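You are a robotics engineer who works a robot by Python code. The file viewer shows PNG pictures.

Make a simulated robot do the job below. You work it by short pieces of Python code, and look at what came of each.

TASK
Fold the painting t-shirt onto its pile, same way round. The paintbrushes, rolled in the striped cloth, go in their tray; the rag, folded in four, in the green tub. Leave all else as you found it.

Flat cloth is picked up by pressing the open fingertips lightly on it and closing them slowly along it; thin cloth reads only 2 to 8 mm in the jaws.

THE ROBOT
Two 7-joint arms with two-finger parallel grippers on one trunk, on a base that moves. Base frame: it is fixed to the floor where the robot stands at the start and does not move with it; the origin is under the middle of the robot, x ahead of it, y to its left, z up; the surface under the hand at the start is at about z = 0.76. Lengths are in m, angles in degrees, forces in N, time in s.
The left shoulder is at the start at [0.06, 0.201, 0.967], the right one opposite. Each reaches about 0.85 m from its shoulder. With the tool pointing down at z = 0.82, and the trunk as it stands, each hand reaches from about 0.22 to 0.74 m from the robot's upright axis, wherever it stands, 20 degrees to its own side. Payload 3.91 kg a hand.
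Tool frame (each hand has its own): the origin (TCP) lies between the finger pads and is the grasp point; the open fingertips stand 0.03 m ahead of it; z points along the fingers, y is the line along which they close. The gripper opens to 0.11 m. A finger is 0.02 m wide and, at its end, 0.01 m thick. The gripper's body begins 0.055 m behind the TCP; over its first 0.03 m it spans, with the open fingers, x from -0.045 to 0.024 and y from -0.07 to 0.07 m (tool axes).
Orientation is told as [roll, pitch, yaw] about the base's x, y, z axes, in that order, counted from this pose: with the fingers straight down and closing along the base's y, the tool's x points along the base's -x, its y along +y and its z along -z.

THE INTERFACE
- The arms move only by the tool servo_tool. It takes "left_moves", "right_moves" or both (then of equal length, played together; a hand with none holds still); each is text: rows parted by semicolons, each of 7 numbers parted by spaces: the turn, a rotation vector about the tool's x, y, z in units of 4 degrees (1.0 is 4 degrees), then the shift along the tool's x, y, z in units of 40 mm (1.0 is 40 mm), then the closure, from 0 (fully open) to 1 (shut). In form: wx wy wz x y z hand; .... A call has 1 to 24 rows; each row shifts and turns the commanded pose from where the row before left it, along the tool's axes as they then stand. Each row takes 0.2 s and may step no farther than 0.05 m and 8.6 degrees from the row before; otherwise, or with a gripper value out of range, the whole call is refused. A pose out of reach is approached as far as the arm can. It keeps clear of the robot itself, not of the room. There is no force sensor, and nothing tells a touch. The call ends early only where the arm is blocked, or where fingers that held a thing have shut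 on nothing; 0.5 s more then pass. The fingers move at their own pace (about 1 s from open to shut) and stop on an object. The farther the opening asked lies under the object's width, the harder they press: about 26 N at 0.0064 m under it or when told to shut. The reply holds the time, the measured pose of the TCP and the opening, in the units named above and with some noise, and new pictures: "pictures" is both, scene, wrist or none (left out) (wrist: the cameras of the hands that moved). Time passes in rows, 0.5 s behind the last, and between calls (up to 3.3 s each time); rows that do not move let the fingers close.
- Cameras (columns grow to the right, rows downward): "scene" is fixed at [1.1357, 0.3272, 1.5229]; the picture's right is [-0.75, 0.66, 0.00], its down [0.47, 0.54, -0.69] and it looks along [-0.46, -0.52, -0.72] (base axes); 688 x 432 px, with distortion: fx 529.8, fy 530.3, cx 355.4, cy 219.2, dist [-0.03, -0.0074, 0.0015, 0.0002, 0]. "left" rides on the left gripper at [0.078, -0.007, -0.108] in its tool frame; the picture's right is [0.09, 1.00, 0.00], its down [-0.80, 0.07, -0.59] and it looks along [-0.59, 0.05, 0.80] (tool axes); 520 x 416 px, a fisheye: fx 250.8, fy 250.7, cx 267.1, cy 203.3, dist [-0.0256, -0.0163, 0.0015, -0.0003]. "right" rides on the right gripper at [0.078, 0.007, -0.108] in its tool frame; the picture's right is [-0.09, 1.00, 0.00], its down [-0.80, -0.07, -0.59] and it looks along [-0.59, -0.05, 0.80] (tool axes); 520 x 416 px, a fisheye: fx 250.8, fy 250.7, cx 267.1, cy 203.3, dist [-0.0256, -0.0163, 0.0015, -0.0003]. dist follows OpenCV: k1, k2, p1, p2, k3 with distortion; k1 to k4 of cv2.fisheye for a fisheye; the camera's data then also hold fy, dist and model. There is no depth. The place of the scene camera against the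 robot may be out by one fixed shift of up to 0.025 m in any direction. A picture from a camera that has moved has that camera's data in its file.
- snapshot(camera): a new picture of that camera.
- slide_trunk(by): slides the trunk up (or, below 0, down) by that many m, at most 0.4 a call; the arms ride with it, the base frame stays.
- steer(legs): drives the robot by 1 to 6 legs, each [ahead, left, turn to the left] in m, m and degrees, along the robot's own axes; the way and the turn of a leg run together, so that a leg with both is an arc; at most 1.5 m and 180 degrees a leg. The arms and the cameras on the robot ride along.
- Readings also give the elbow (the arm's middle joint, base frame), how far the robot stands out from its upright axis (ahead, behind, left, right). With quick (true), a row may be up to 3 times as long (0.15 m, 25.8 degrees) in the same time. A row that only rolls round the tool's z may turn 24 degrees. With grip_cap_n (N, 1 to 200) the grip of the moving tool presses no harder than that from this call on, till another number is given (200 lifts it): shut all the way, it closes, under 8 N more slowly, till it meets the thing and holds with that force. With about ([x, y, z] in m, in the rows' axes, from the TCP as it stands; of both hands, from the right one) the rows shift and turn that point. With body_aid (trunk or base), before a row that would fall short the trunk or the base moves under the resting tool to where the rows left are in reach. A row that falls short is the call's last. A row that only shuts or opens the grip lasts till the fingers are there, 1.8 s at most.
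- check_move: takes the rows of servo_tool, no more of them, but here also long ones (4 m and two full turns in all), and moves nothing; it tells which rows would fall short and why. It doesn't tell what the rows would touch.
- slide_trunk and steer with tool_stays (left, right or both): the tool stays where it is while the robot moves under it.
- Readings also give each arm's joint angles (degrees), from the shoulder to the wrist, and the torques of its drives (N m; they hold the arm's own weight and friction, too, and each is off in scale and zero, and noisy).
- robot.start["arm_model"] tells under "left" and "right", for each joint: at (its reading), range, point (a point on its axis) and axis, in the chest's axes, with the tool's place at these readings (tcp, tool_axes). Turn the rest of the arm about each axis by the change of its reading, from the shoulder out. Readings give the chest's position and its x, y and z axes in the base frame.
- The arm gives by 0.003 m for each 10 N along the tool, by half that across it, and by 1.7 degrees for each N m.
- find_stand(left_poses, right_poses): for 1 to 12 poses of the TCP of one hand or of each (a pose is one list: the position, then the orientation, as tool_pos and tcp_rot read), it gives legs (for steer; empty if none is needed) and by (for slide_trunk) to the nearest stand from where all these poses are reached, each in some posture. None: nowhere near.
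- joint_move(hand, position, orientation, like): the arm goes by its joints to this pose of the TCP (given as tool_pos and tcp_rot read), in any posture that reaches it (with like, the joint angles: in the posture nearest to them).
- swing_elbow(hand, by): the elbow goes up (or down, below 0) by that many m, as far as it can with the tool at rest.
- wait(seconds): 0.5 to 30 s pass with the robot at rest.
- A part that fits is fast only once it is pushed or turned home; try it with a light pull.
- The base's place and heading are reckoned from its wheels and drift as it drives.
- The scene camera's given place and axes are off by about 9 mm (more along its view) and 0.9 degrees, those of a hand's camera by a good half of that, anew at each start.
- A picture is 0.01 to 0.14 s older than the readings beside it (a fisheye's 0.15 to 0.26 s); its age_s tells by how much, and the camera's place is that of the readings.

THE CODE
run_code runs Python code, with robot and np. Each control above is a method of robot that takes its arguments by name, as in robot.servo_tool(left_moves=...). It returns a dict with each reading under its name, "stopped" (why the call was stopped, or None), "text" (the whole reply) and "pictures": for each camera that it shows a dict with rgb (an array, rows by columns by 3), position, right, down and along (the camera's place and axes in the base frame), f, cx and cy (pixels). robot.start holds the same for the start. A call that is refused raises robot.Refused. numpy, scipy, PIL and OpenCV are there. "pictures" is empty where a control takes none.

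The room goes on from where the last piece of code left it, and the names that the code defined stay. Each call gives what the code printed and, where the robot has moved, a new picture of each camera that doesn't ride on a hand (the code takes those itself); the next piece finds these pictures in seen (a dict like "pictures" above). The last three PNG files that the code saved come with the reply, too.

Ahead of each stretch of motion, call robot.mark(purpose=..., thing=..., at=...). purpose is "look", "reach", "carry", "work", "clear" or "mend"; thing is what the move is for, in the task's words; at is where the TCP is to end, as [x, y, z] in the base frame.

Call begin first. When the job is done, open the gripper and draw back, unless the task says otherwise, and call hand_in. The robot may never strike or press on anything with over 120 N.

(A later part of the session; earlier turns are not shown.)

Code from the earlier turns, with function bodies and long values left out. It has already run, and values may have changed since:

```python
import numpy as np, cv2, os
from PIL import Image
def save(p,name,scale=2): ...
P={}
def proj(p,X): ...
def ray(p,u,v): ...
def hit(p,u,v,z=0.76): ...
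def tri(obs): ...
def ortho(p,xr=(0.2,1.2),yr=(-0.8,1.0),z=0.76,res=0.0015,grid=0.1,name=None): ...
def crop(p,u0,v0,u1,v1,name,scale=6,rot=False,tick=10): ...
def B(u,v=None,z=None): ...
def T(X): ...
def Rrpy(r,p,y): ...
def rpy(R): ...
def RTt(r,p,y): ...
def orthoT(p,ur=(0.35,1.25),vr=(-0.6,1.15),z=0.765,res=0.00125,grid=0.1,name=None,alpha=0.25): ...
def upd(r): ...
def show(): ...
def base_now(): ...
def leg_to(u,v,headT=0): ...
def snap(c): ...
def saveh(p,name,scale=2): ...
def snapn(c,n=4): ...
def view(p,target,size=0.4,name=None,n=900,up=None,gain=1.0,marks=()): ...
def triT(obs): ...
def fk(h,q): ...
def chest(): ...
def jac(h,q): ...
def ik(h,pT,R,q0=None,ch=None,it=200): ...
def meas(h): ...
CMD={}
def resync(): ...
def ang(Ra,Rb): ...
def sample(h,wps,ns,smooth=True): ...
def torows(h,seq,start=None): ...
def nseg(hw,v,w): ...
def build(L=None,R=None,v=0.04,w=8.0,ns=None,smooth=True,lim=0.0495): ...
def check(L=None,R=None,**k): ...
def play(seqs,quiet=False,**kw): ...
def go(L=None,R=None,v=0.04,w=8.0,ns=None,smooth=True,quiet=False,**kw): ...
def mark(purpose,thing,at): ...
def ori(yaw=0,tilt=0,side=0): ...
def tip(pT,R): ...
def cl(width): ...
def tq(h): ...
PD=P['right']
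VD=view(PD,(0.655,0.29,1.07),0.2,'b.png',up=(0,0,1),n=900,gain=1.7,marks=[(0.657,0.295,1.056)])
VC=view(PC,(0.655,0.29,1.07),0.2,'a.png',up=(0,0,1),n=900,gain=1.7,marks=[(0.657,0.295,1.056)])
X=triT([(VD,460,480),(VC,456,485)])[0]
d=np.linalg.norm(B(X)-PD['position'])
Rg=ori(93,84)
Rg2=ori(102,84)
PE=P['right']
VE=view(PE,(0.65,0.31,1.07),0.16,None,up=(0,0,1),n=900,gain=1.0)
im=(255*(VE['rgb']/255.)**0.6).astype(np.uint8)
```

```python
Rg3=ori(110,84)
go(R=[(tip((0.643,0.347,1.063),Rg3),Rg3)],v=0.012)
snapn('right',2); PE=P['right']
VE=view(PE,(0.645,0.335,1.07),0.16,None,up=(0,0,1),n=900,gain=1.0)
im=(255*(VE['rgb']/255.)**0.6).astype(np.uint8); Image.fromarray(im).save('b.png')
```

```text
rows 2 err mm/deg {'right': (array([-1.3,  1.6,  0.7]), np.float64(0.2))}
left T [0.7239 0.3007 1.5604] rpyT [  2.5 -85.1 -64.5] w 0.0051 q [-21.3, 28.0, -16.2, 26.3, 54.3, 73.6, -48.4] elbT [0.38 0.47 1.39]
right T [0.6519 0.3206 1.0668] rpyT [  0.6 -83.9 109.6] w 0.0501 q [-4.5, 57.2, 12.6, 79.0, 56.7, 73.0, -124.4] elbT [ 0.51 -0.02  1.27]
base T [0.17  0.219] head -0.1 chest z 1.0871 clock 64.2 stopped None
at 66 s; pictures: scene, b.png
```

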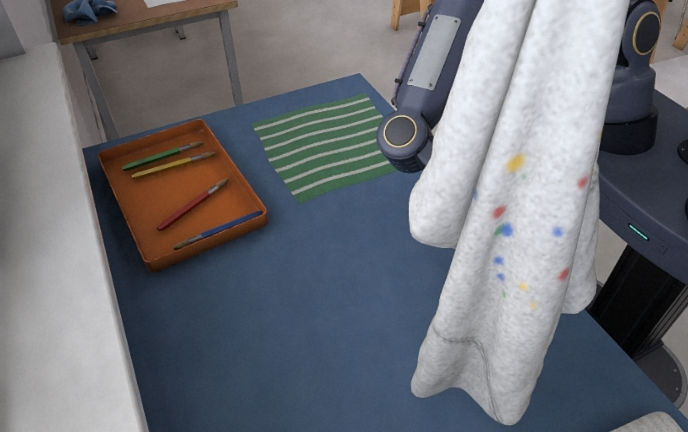

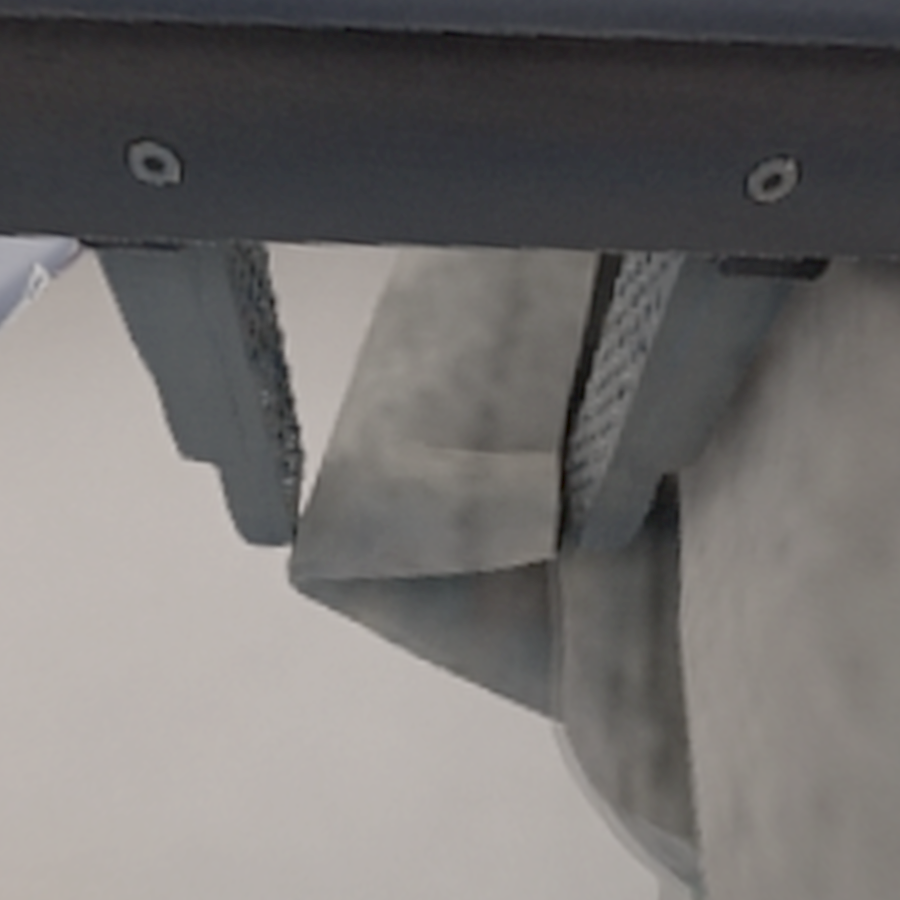

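```python
p0=CMD['right'][0]; yv=T(Rg3[:,1]); zv=T(Rg3[:,2]); print(yv,zv)
go(R=[(p0+0.012*yv+0.006*zv,None,cl(0.03))],ns=[4])
snapn('right',2); PE=P['right']
VE=view(PE,CMD['right'][0]+0.015*zv,0.16,None,up=(0,0,1),n=900,gain=1.0)
im=(255*(VE['rgb']/255.)**0.6).astype(np.uint8); Image.fromarray(im).save('b.png')
```

```text
[-0.93969262 -0.34202014  0.        ] [-0.34014652  0.93454489 -0.10452846]
rows 4 err mm/deg {'right': (array([-1.5,  1.4,  0.7]), np.float64(0.2))}
left T [0.7239 0.3008 1.5604] rpyT [  2.4 -85.1 -64.4] w 0.0051 q [-21.3, 28.1, -16.2, 26.3, 54.3, 73.6, -48.4] elbT [0.38 0.47 1.39]
right T [0.6384 0.3218 1.0662] rpyT [  1.6 -84.  108.4] w 0.0301 q [-5.0, 55.6, 12.0, 82.7, 58.2, 71.8, -126.4] elbT [ 0.51 -0.02  1.27]
base T [0.17  0.219] head -0.1 chest z 1.0871 clock 67.4 stopped None
at 69 s; pictures: scene, b.png
```

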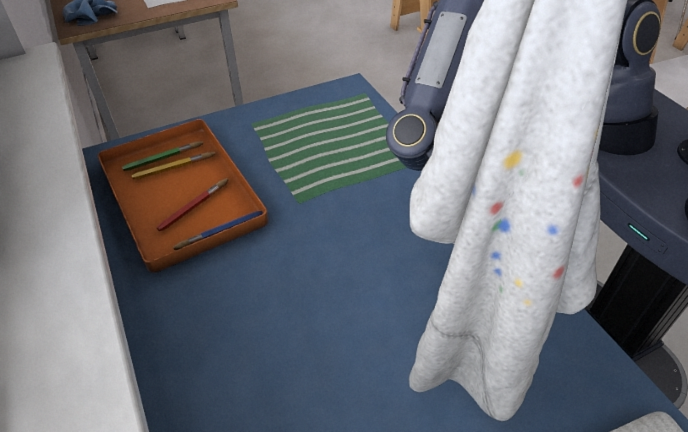

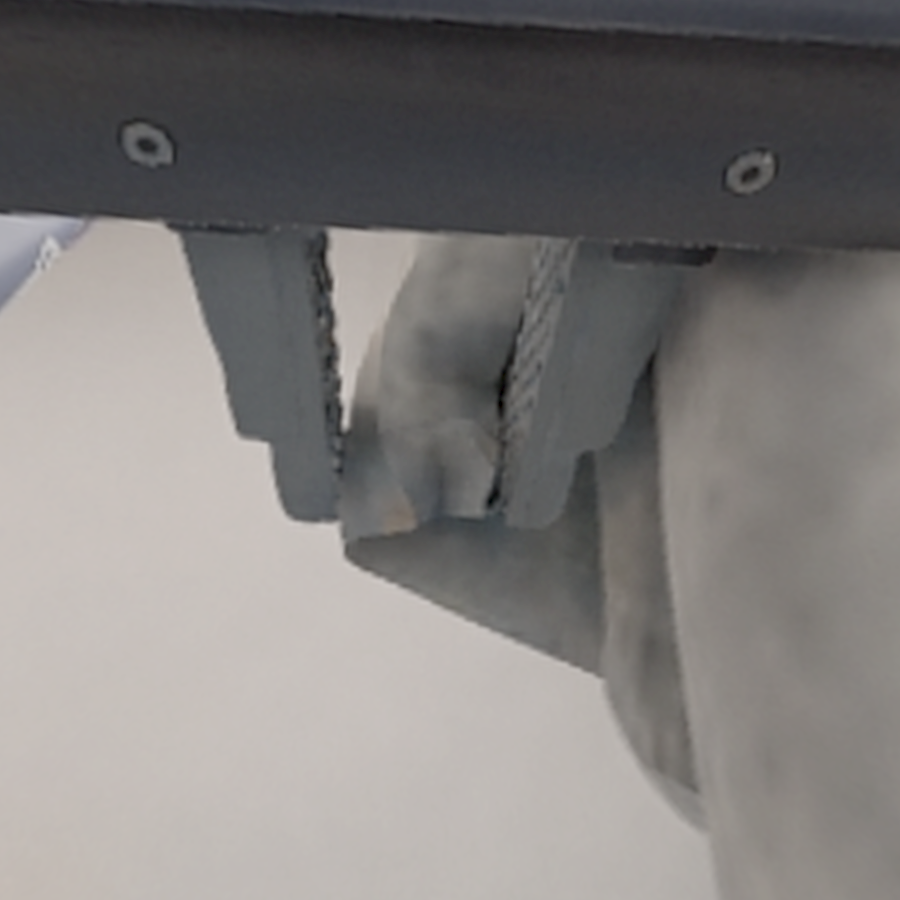

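```python
p0=CMD['right'][0]
go(R=[(p0+0.008*yv+0.012*zv,None,cl(0.012)),(None,None,1.0)],ns=[3,2])
snapn('right',2); PE=P['right']
VE=view(PE,CMD['right'][0]+0.015*zv,0.16,None,up=(0,0,1),n=900,gain=1.0)
im=(255*(VE['rgb']/255.)**0.6).astype(np.uint8); Image.fromarray(im).save('b.png')
```

```text
rows 5 err mm/deg {'right': (array([-1.7,  1. ,  1. ]), np.float64(0.3))}
left T [0.724  0.3008 1.5603] rpyT [  2.4 -85.1 -64.4] w 0.0051 q [-21.3, 28.1, -16.2, 26.3, 54.3, 73.6, -48.4] elbT [0.38 0.47 1.39]
right T [0.6266 0.33   1.0653] rpyT [ -1.2 -83.8 111.3] w 0.0037 q [-5.6, 55.0, 12.7, 85.2, 58.9, 69.8, -127.9] elbT [ 0.51 -0.02  1.28]
base T [0.17  0.219] head -0.1 chest z 1.0871 clock 69.9 stopped None
at 71 s; pictures: scene, b.png
```

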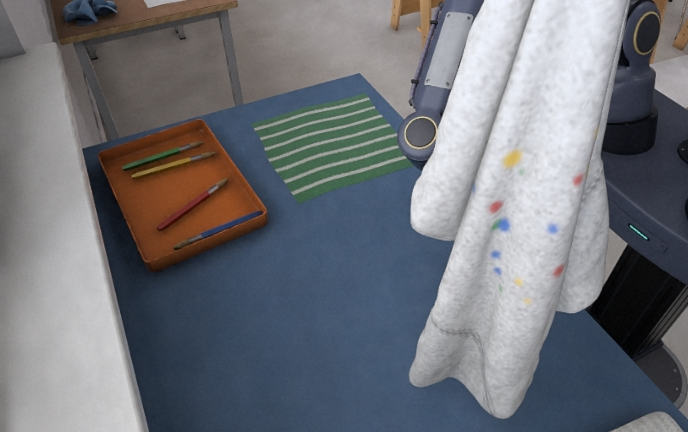

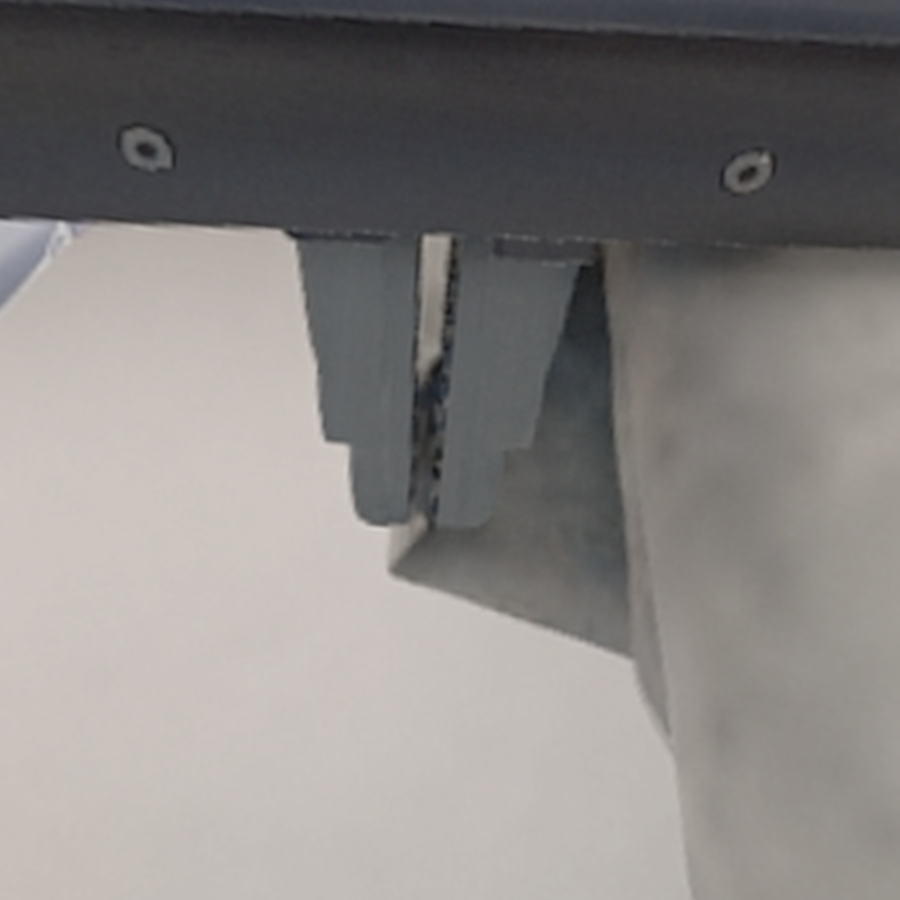

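```python
Lw=[((0.73,0.33,1.53),ori(-56,84)),((0.75,0.39,1.46),ori(-42,80)),((0.77,0.43,1.40),ori(-30,76))]
Rw=[((0.63,0.17,1.13),ori(92,80)),((0.70,0.02,1.27),ori(68,76)),((0.77,-0.055,1.45),ori(48,72))]
seqs,ns=build(L=Lw,R=Rw,v=0.036,w=6)
def tips(h,s): return np.array([p+0.025*T(R[:,2]) for p,R,c in s])
print(np.round(np.linalg.norm(np.array([p for p,_,_ in seqs['left']])-tips('right',seqs['right']),axis=1),3))
r=check(L=Lw,R=Rw,v=0.036,w=6)
if 'every row' in r['text']:
    mark('work','painting t-shirt',Rw[-1][0])
    play(seqs)
    save(snap('scene'),'scene.png'); saveh(snap('left'),'left.png'); saveh(snap('right'),'right.png')
```

```text
[0.494 0.478 0.463 0.45  0.438 0.427 0.417 0.409 0.403 0.399 0.399 0.401
 0.405 0.413 0.423 0.436 0.451 0.47 ]
rows [5, 7, 6] | every row is in reach
rows 18 err mm/deg {'left': (array([-0.7, -0.3, -0.2]), np.float64(0.3)), 'right': (array([-1.2,  1.4,  0.4]), np.float64(0.3))}
left T [0.7693 0.4297 1.3998] rpyT [ -0.7 -75.9 -29.6] w 0.0053 q [-22.2, 10.2, -23.3, 71.8, 40.4, 40.0, -58.3] elbT [0.29 0.51 1.41]
right T [ 0.7688 -0.0536  1.4504] rpyT [ -0.2 -72.1  48.5] w 0.0035 q [6.6, 26.4, -3.7, 29.7, 43.3, 81.3, -56.1] elbT [ 0.38 -0.1   1.36]
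base T [0.17  0.219] head -0.1 chest z 1.0862 clock 75.3 stopped None
at 78 s; pictures: scene, scene.png, left.png, right.png
```

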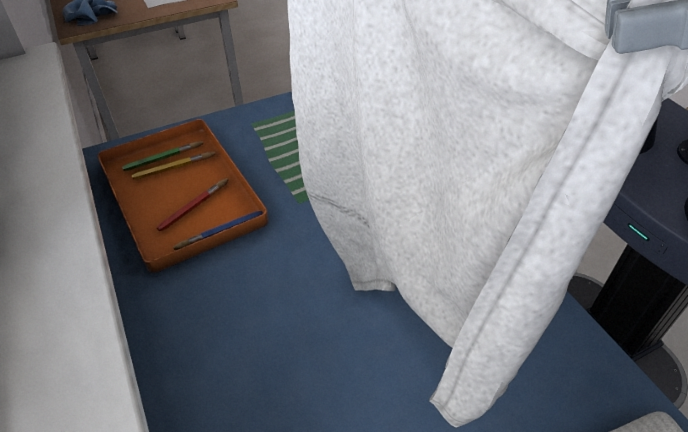

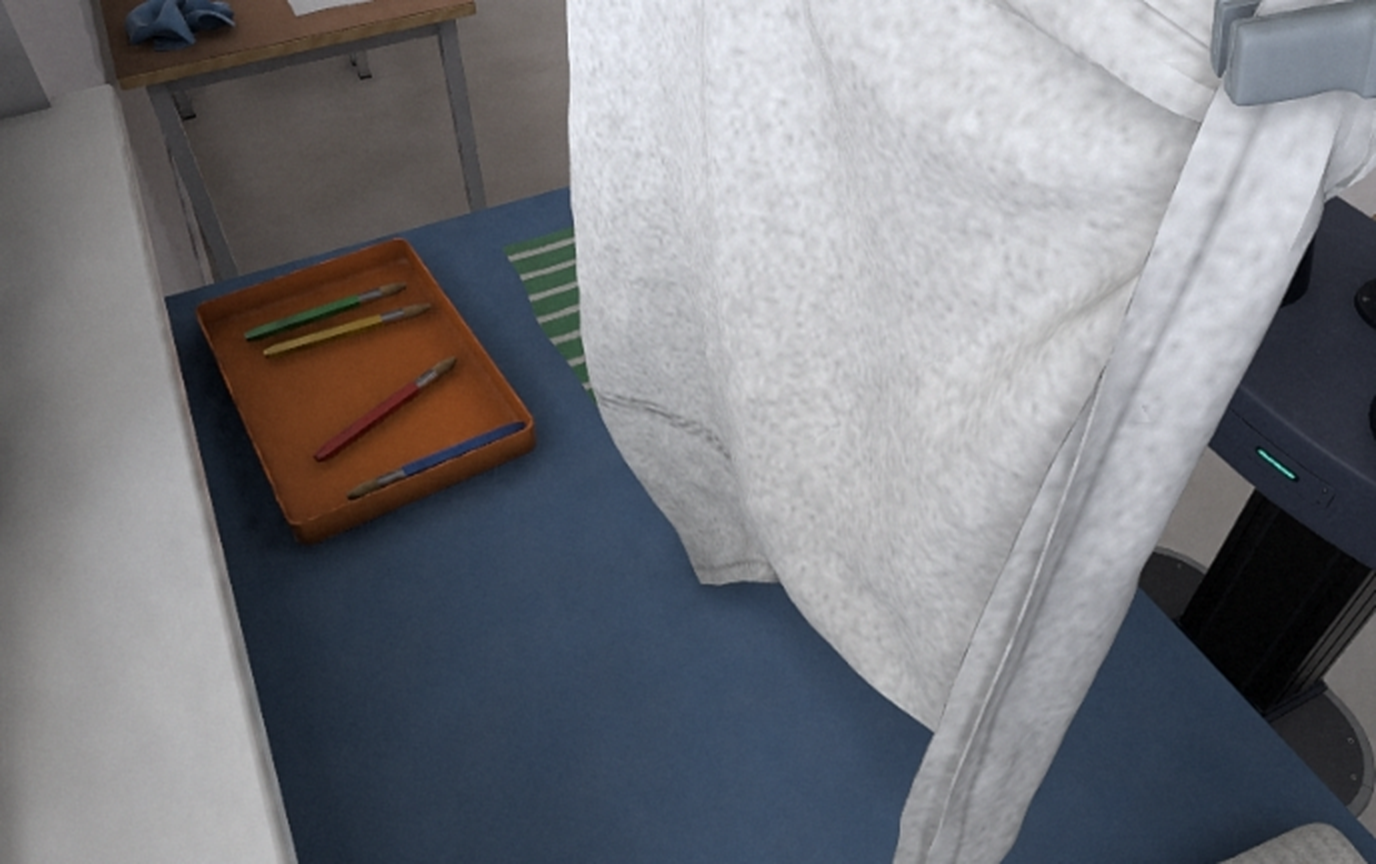

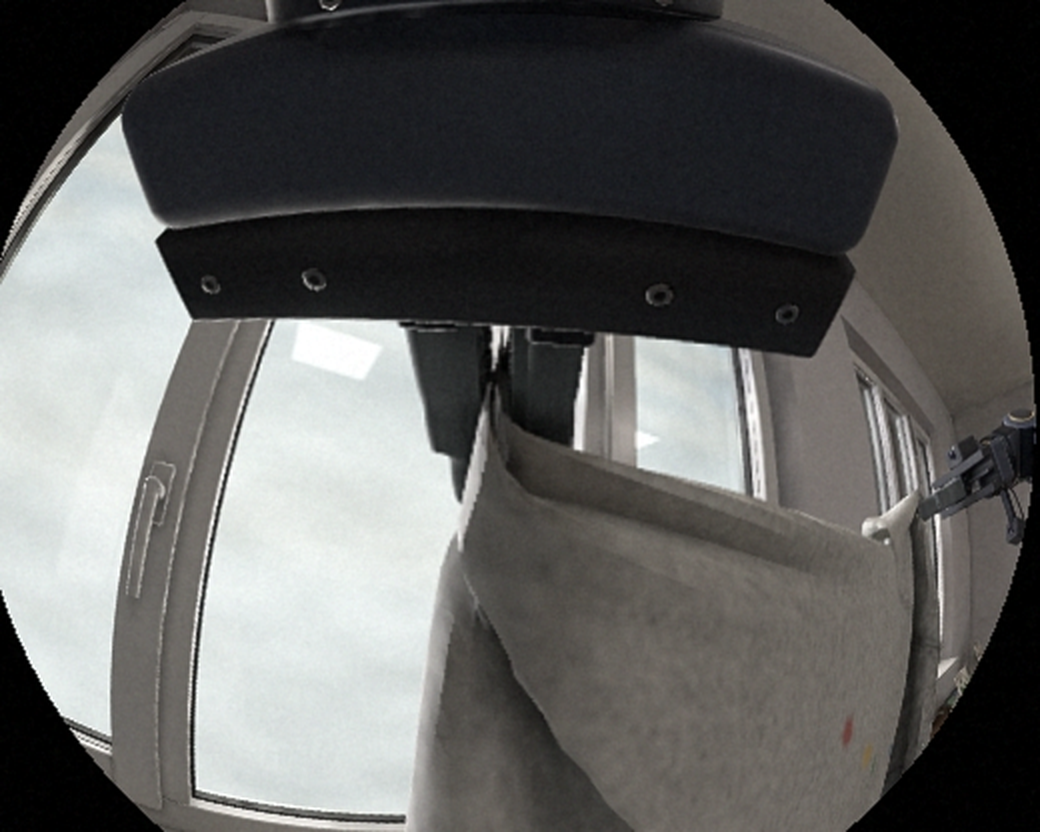

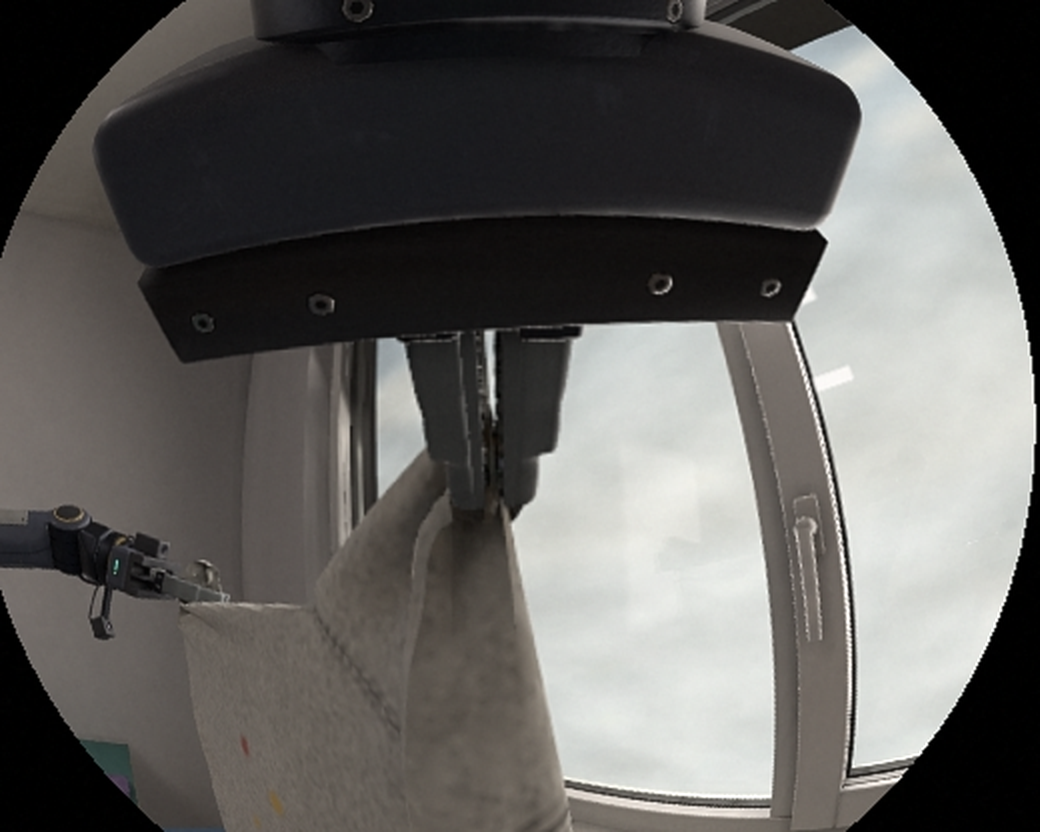

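```python
def hp(x,y,s=2): return (519.25-x/s,415.25-y/s)    # pixel of the turned, doubled hand picture -> raw pixel
def hitu(p,u,v,U):
    o=T(p['position']); w=T(ray(p,u,v)); return np.round(o+w*(U-o[0])/w[0],3)
snapn('scene',2); snapn('left',2); snapn('right',2); P3=dict(P)
print('armpit',triT([(P['right'],*hp(318,603)),(P['left'],*hp(868,538))]))
print('red',triT([(P['right'],*hp(245,746)),(P['left'],*hp(847,730))]))
print('yel',triT([(P['right'],*hp(277,802)),(P['left'],*hp(868,756))]))
for n,(u,v) in dict(cuff=(352,291),cuff2=(395,291),shoulder=(302,197),hem=(440,415)).items():
    print(n,[hitu(P['scene'],u,v,U) for U in (0.76,0.79,0.82)])
save(P['scene'],'scene.png')
```

```text
armpit (array([0.7861, 0.1197, 1.4038]), array([0.0002, 0.0002]))
red (array([0.7565, 0.2292, 1.2878]), array([0.0012, 0.0012]))
yel (array([0.7586, 0.1783, 1.2581]), array([0.0033, 0.0033]))
cuff [array([0.76 , 0.067, 0.719]), array([0.79 , 0.128, 0.812]), array([0.82 , 0.189, 0.904])]
cuff2 [array([0.76 , 0.209, 0.892]), array([0.79 , 0.254, 0.965]), array([0.82 , 0.298, 1.037])]
shoulder [array([ 0.76 , -0.164,  0.765]), array([ 0.79 , -0.077,  0.852]), array([0.82 , 0.011, 0.939])]
hem [array([0.76 , 0.356, 0.766]), array([0.79 , 0.384, 0.853]), array([0.82 , 0.411, 0.94 ])]
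at 79 s; pictures: scene.png
```

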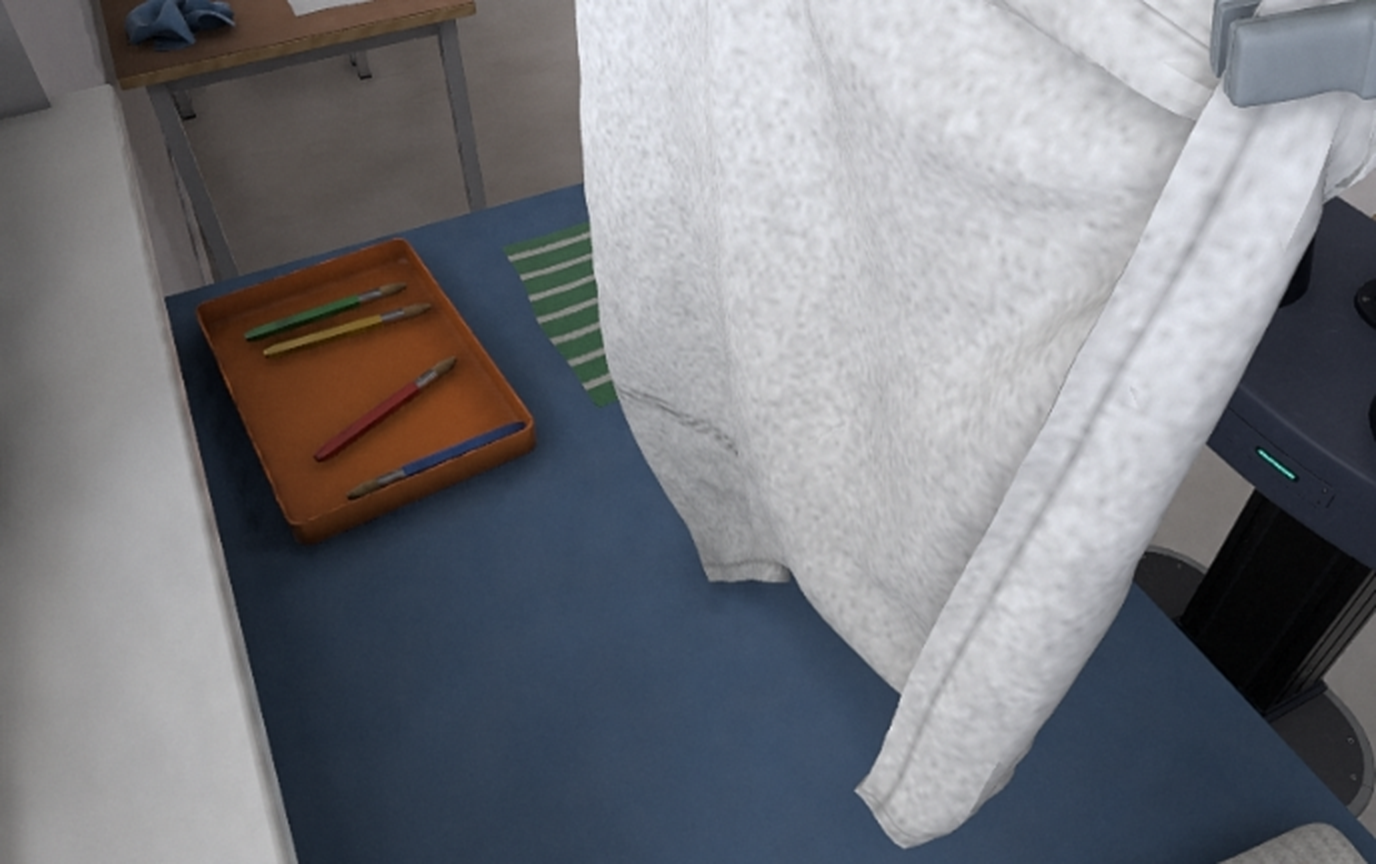

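```python
mark('work','painting t-shirt',(0.99,0.43,1.38))
upd(robot.slide_trunk(by=0.055))
upd(robot.steer(legs=[leg_to(0.22,0.20)])); resync(); show()
Lw=[((0.99,0.43,1.385),ori(15,82)),((0.975,0.43,1.30),ori(22,78)),((0.84,0.43,1.16),ori(35,62)),((0.68,0.43,1.01),ori(45,42))]
Rw=[((0.985,-0.035,1.455),ori(18,88)),((0.965,-0.035,1.375),ori(22,84)),((0.825,-0.04,1.235),ori(32,68)),((0.66,-0.04,1.085),ori(40,48))]
r=check(L=Lw,R=Rw,v=0.04,w=8)
seqs,ns=build(L=Lw,R=Rw,v=0.04,w=8)
print(np.round(np.linalg.norm(np.array([p for p,_,_ in seqs['left']])-tips('right',seqs['right']),axis=1),3))
```

```text
left T [0.8185 0.4109 1.4557] rpyT [ -0.5 -75.9 -29.8] w 0.0053 q [-25.0, 10.3, -27.0, 72.1, 41.8, 40.3, -59.2] elbT [0.34 0.49 1.46]
right T [ 0.8179 -0.0732  1.5063] rpyT [ -0.6 -72.2  48.9] w 0.0035 q [5.6, 26.1, -6.3, 30.5, 45.2, 81.3, -56.9] elbT [ 0.43 -0.12  1.42]
base T [0.219 0.197] head 0.0 chest z 1.1424 clock 82.5 stopped None
rows [6, 3, 5, 6] | every row is in reach
[0.465 0.462 0.461 0.46  0.461 0.463 0.463 0.462 0.462 0.461 0.462 0.462
 0.463 0.462 0.462 0.462 0.462 0.462 0.462 0.462]
at 83 s; pictures: scene
```

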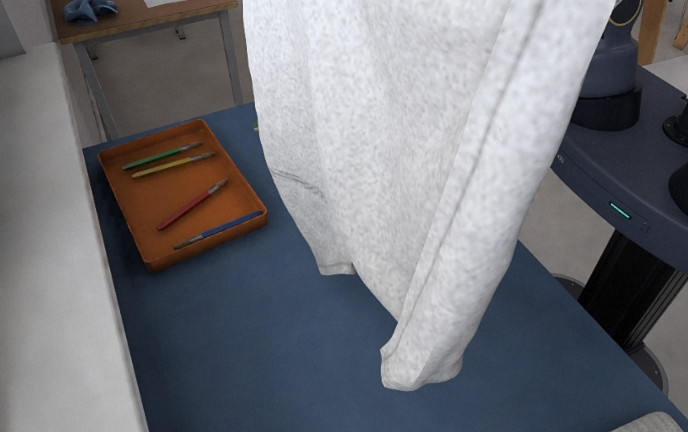

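```python
Rw=[(np.array(p)+[0,-0.008,0],R) for p,R in Rw]
mark('work','painting t-shirt',Lw[-1][0])
go(L=Lw,R=Rw,v=0.04,w=8)
save(snap('scene'),'scene.png'); orthoT(P['scene'],ur=(0.35,1.2),vr=(-0.35,0.65),res=0.001,z=0.77,name='a.png'); saveh(snap('left'),'left.png')
```

```text
rows 20 err mm/deg {'left': (array([ 0.7, -0.6,  0.1]), np.float64(0.2)), 'right': (array([ 0.6, -0.5,  0. ]), np.float64(0.2))}
left T [0.6807 0.4294 1.0101] rpyT [  0.2 -41.9  45. ] w 0.0051 q [-67.2, 67.6, -73.8, 123.3, 45.2, 8.9, 19.6] elbT [0.4  0.18 1.36]
right T [ 0.6606 -0.0485  1.085 ] rpyT [  0.  -48.   39.8] w 0.0035 q [27.7, 8.6, 5.8, 123.6, 54.2, 29.8, -112.5] elbT [ 0.33 -0.14  1.45]
base T [0.219 0.197] head 0.0 chest z 1.142 clock 88.9 stopped None
at 90 s; pictures: scene, scene.png, a.png, left.png
```

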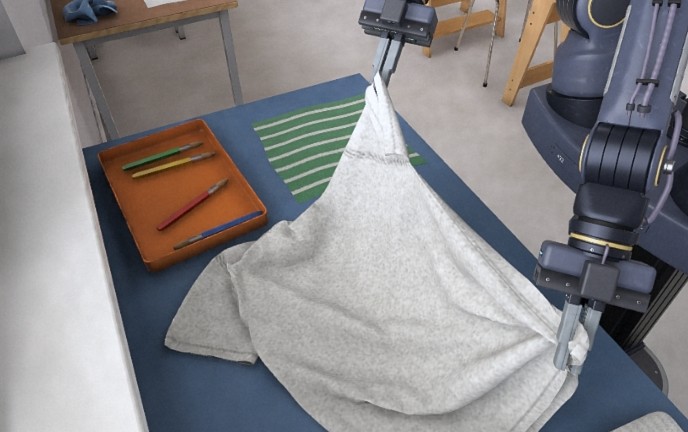

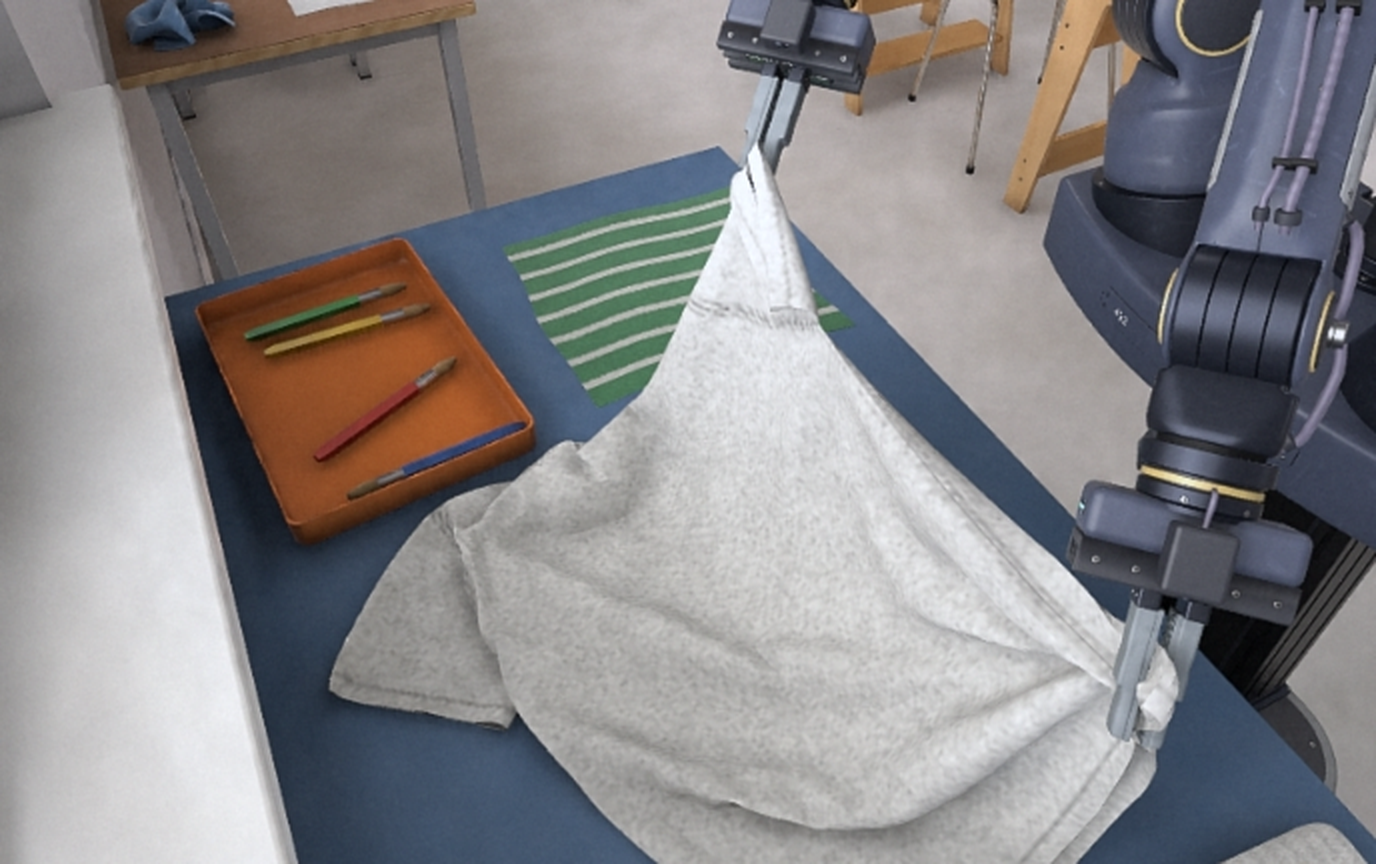

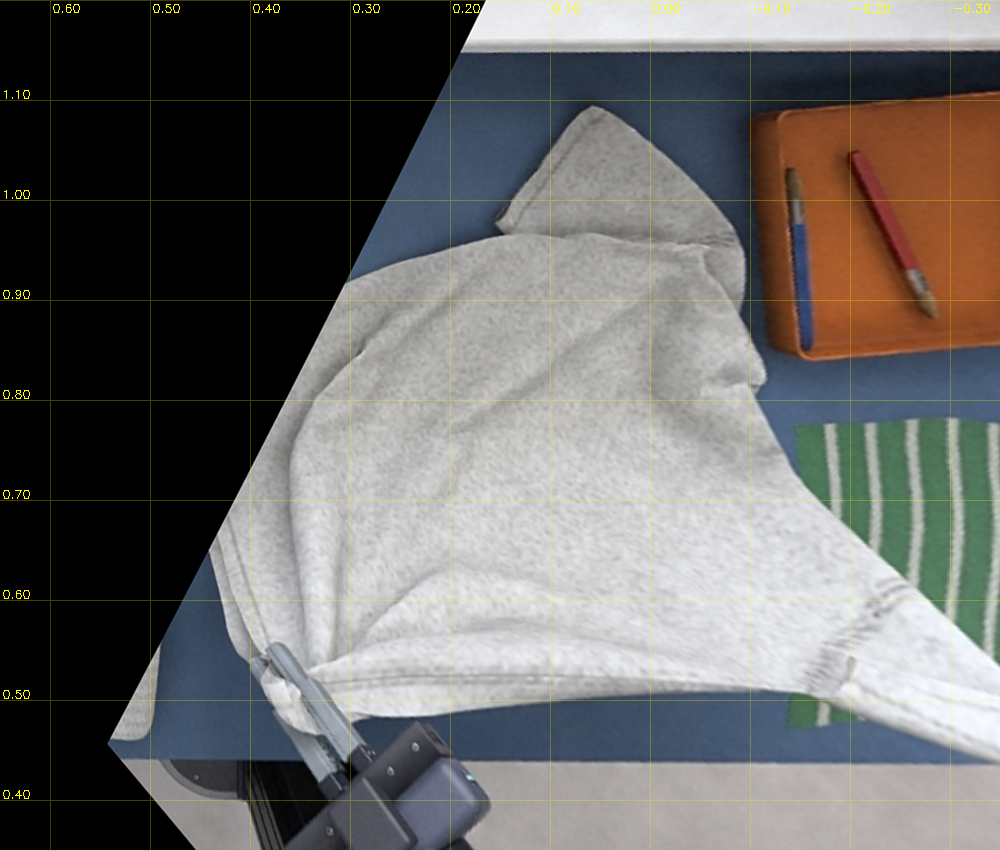

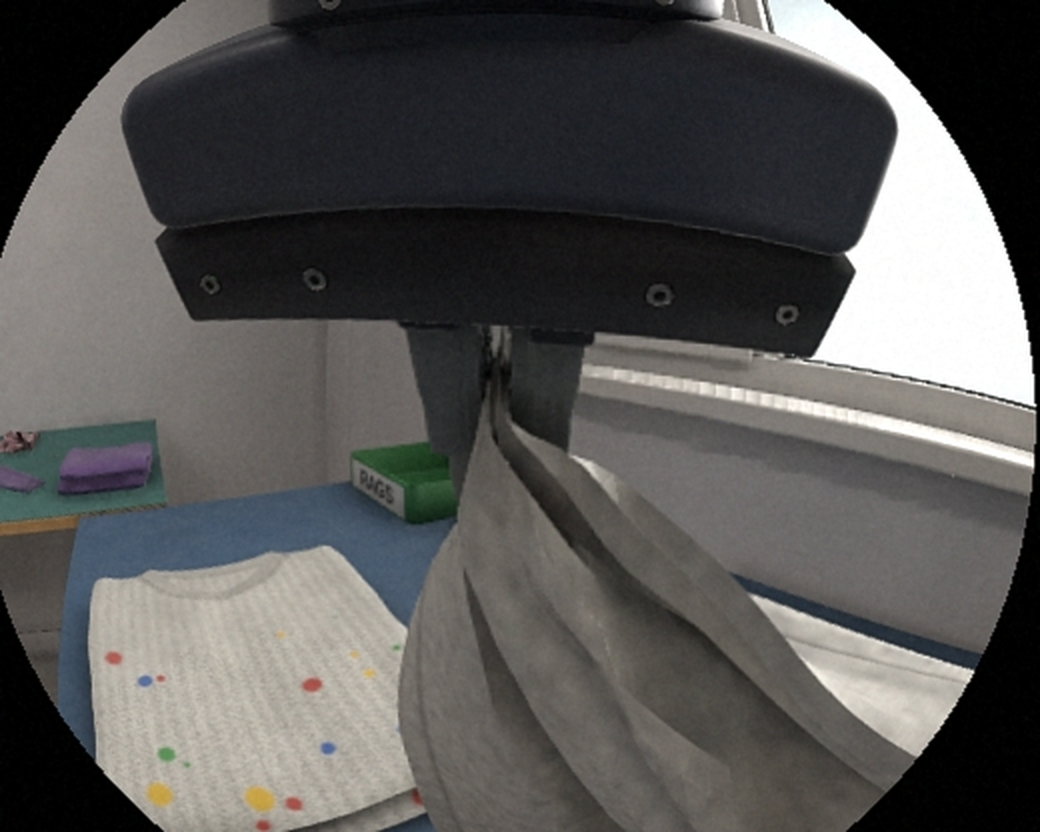

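```python
Lw=[((0.59,0.432,0.92),ori(45,32)),((0.515,0.435,0.85),ori(45,22))]
Rw=[((0.565,-0.04,0.995),ori(45,36)),((0.485,-0.03,0.925),ori(50,24))]
r=check(L=Lw,R=Rw,v=0.035,w=6)
if 'every row' in r['text']:
    mark('work','painting t-shirt',Lw[-1][0])
    go(L=Lw,R=Rw,v=0.035,w=6)
    snapn('scene',2); orthoT(P['scene'],ur=(0.35,1.2),vr=(-0.35,0.65),res=0.001,z=0.77,name='a.png'); saveh(snap('left'),'left.png'); saveh(snap('right'),'right.png')
```

```text
rows [4, 4] | every row is in reach
rows 8 err mm/deg {'left': (array([1.1, 0.3, 0.4]), np.float64(0.3)), 'right': (array([ 0.5, -0.7, -0.5]), np.float64(0.1))}
left T [0.5161 0.4353 0.8504] rpyT [  0.1 -22.1  44.7] w 0.0051 q [-23.2, 61.0, -27.2, 143.2, 25.4, -34.2, 30.5] elbT [0.55 0.35 1.34]
right T [ 0.4855 -0.0307  0.9245] rpyT [ -0.1 -24.   50. ] w 0.0035 q [69.3, 28.8, 40.4, 148.7, 63.9, -11.8, -152.3] elbT [ 0.34 -0.25  1.37]
base T [0.219 0.197] head 0.0 chest z 1.1426 clock 92.3 stopped None
at 92 s; pictures: scene, a.png, left.png, right.png
```

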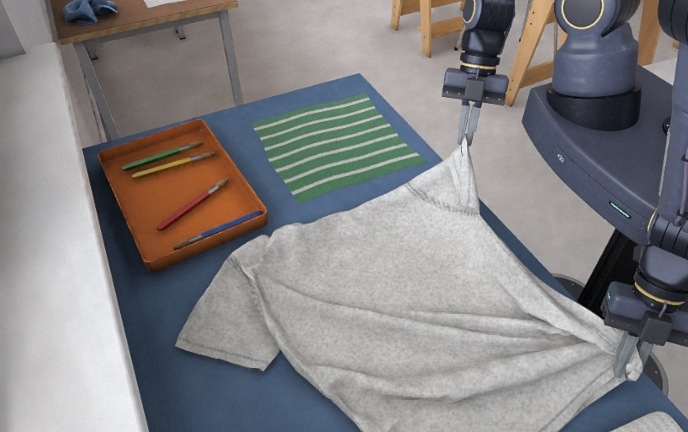

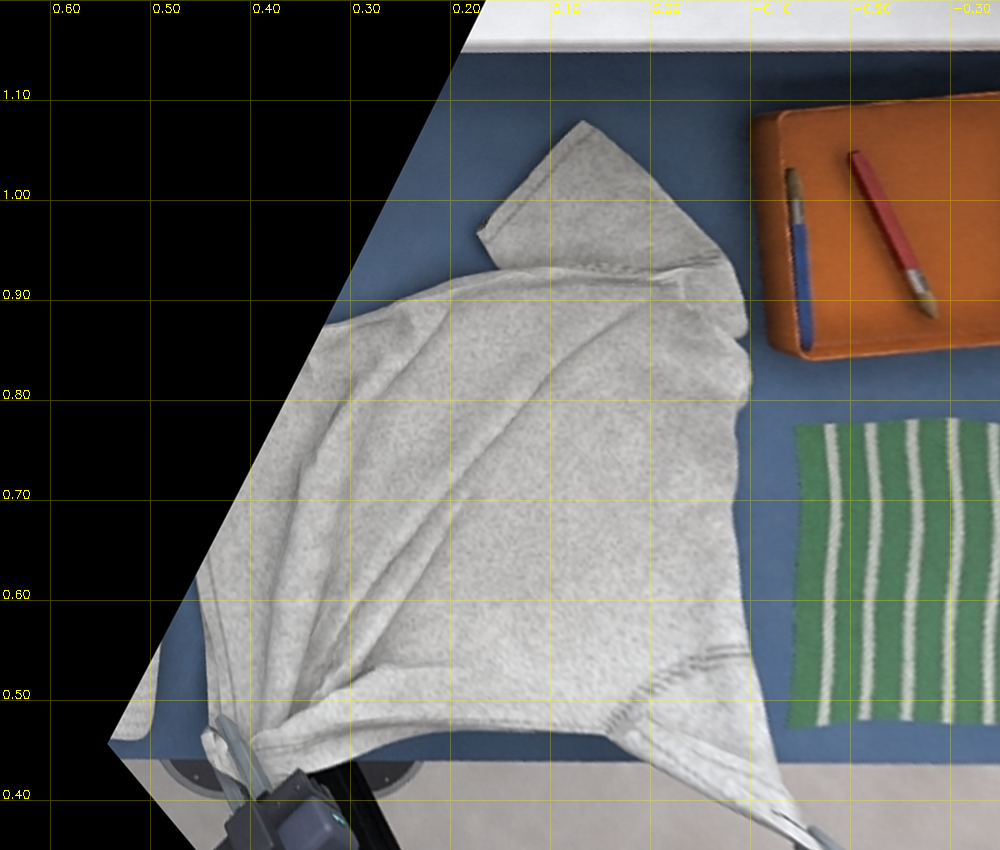

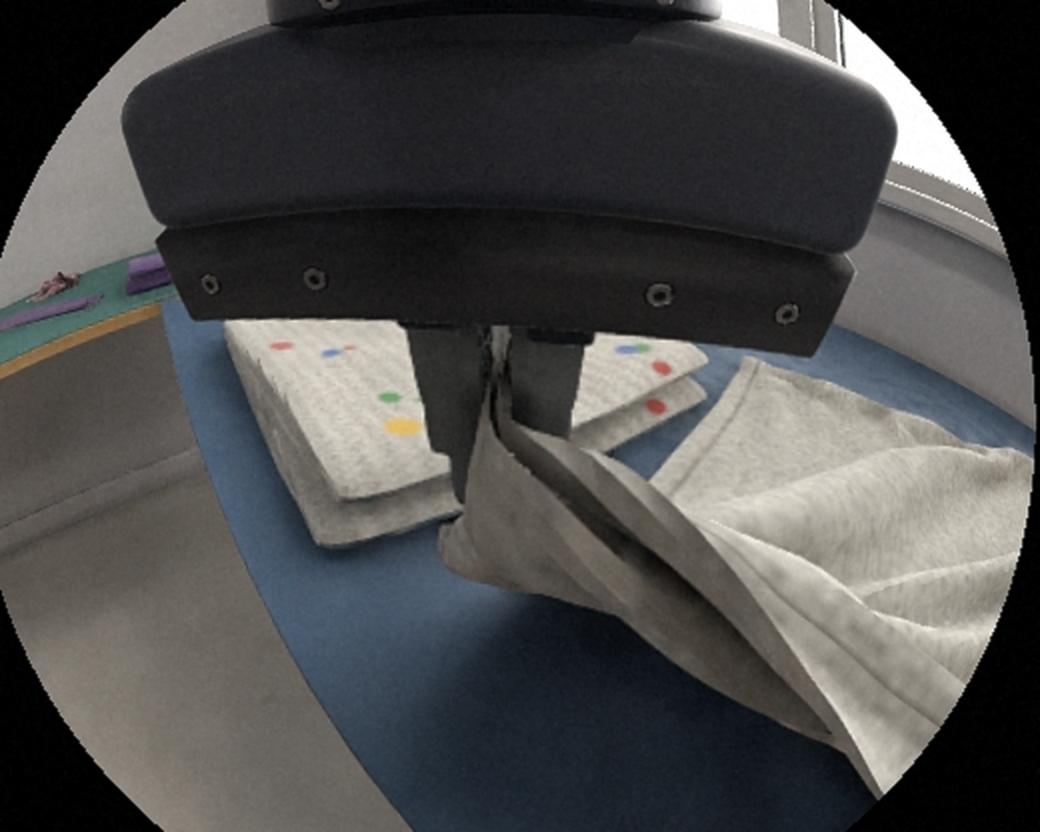

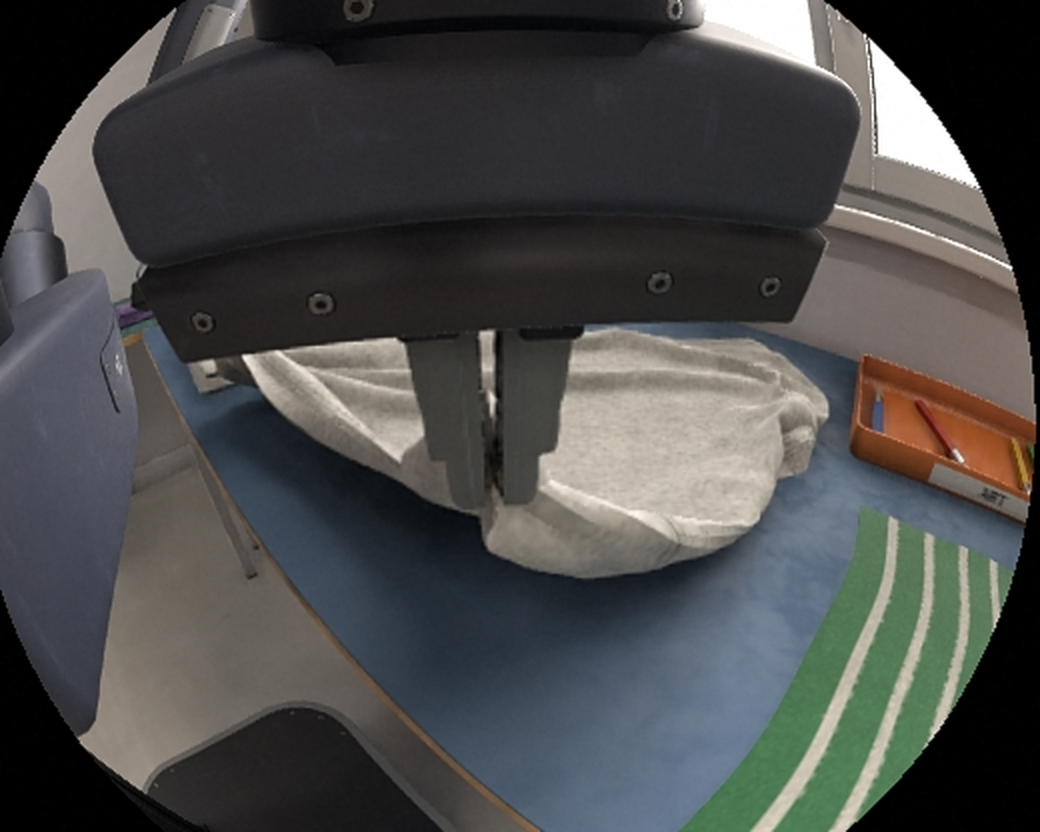

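```python
print('far hem corner',np.round(T(hit(P['left'],*hp(752,358),0.772)),3))
print('near shoulder',triT([(P['scene'],406,186),(P['right'],*hp(690,562))]))
Lw=[((0.55,0.435,0.855),ori(45,24)),((0.59,0.434,0.852),ori(45,28)),((0.625,0.43,0.83),ori(45,34)),((0.655,0.427,0.803),ori(45,38))]
Rw=[((0.545,-0.015,0.98),ori(62,20)),((0.635,0.01,0.995),ori(80,15)),((0.735,0.05,0.915),ori(100,10)),((0.81,0.075,0.818),ori(120,5))]
r=check(L=Lw,R=Rw,v=0.032,w=6)
```

```text
far hem corner [0.845 0.485 0.772]
near shoulder (array([ 0.5824, -0.0544,  0.8141]), array([0.0037, 0.0037]))
rows [3, 4, 5, 4] | every row is in reach
at 92 s; pictures: scene
```

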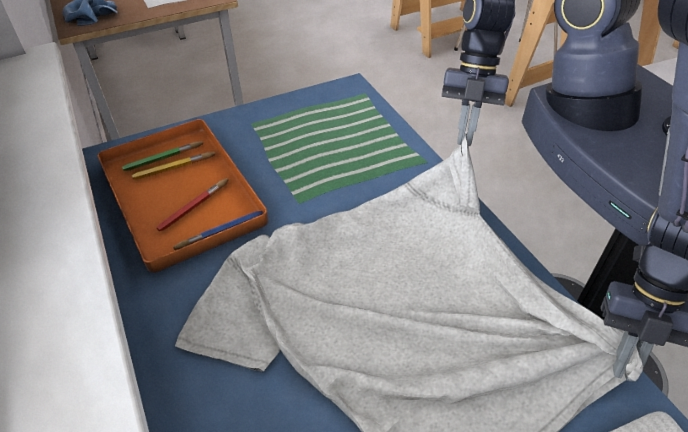

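```python
Lw=[((0.53,0.435,0.852),ori(45,24)),((0.56,0.434,0.848),ori(45,28)),((0.595,0.43,0.828),ori(45,34)),((0.622,0.427,0.803),ori(45,38))]
Rw=[((0.55,-0.015,0.98),ori(62,20)),((0.64,0.01,0.99),ori(80,15)),((0.735,0.05,0.912),ori(100,10)),((0.805,0.082,0.818),ori(120,5))]
r=check(L=Lw,R=Rw,v=0.032,w=6)
if 'every row' in r['text']:
    mark('work','painting t-shirt',Rw[-1][0])
    go(L=Lw,R=Rw,v=0.032,w=6)
    snapn('scene',2); orthoT(P['scene'],ur=(0.35,1.2),vr=(-0.35,0.65),res=0.001,z=0.77,name='a.png'); saveh(snap('left'),'left.png'); saveh(snap('right'),'right.png')
```

```text
rows [3, 4, 5, 4] | every row is in reach
rows 16 err mm/deg {'left': (array([ 1. , -0.5,  0.7]), np.float64(0.3)), 'right': (array([ 0.6,  0.8, -0.9]), np.float64(0.1))}
left T [0.623  0.4265 0.8037] rpyT [  0.2 -37.8  44.7] w 0.0051 q [-33.3, 79.1, -31.8, 122.7, 44.0, -33.2, 27.8] elbT [0.56 0.25 1.26]
right T [0.8056 0.0828 0.8171] rpyT [-1.0e-01 -4.9e+00  1.2e+02] w 0.0035 q [-13.9, 75.4, -21.6, 65.1, 7.8, 45.3, -118.0] elbT [0.6  0.04 1.25]
base T [0.219 0.197] head 0.0 chest z 1.1424 clock 97.7 stopped None
at 98 s; pictures: scene, a.png, left.png, right.png
```

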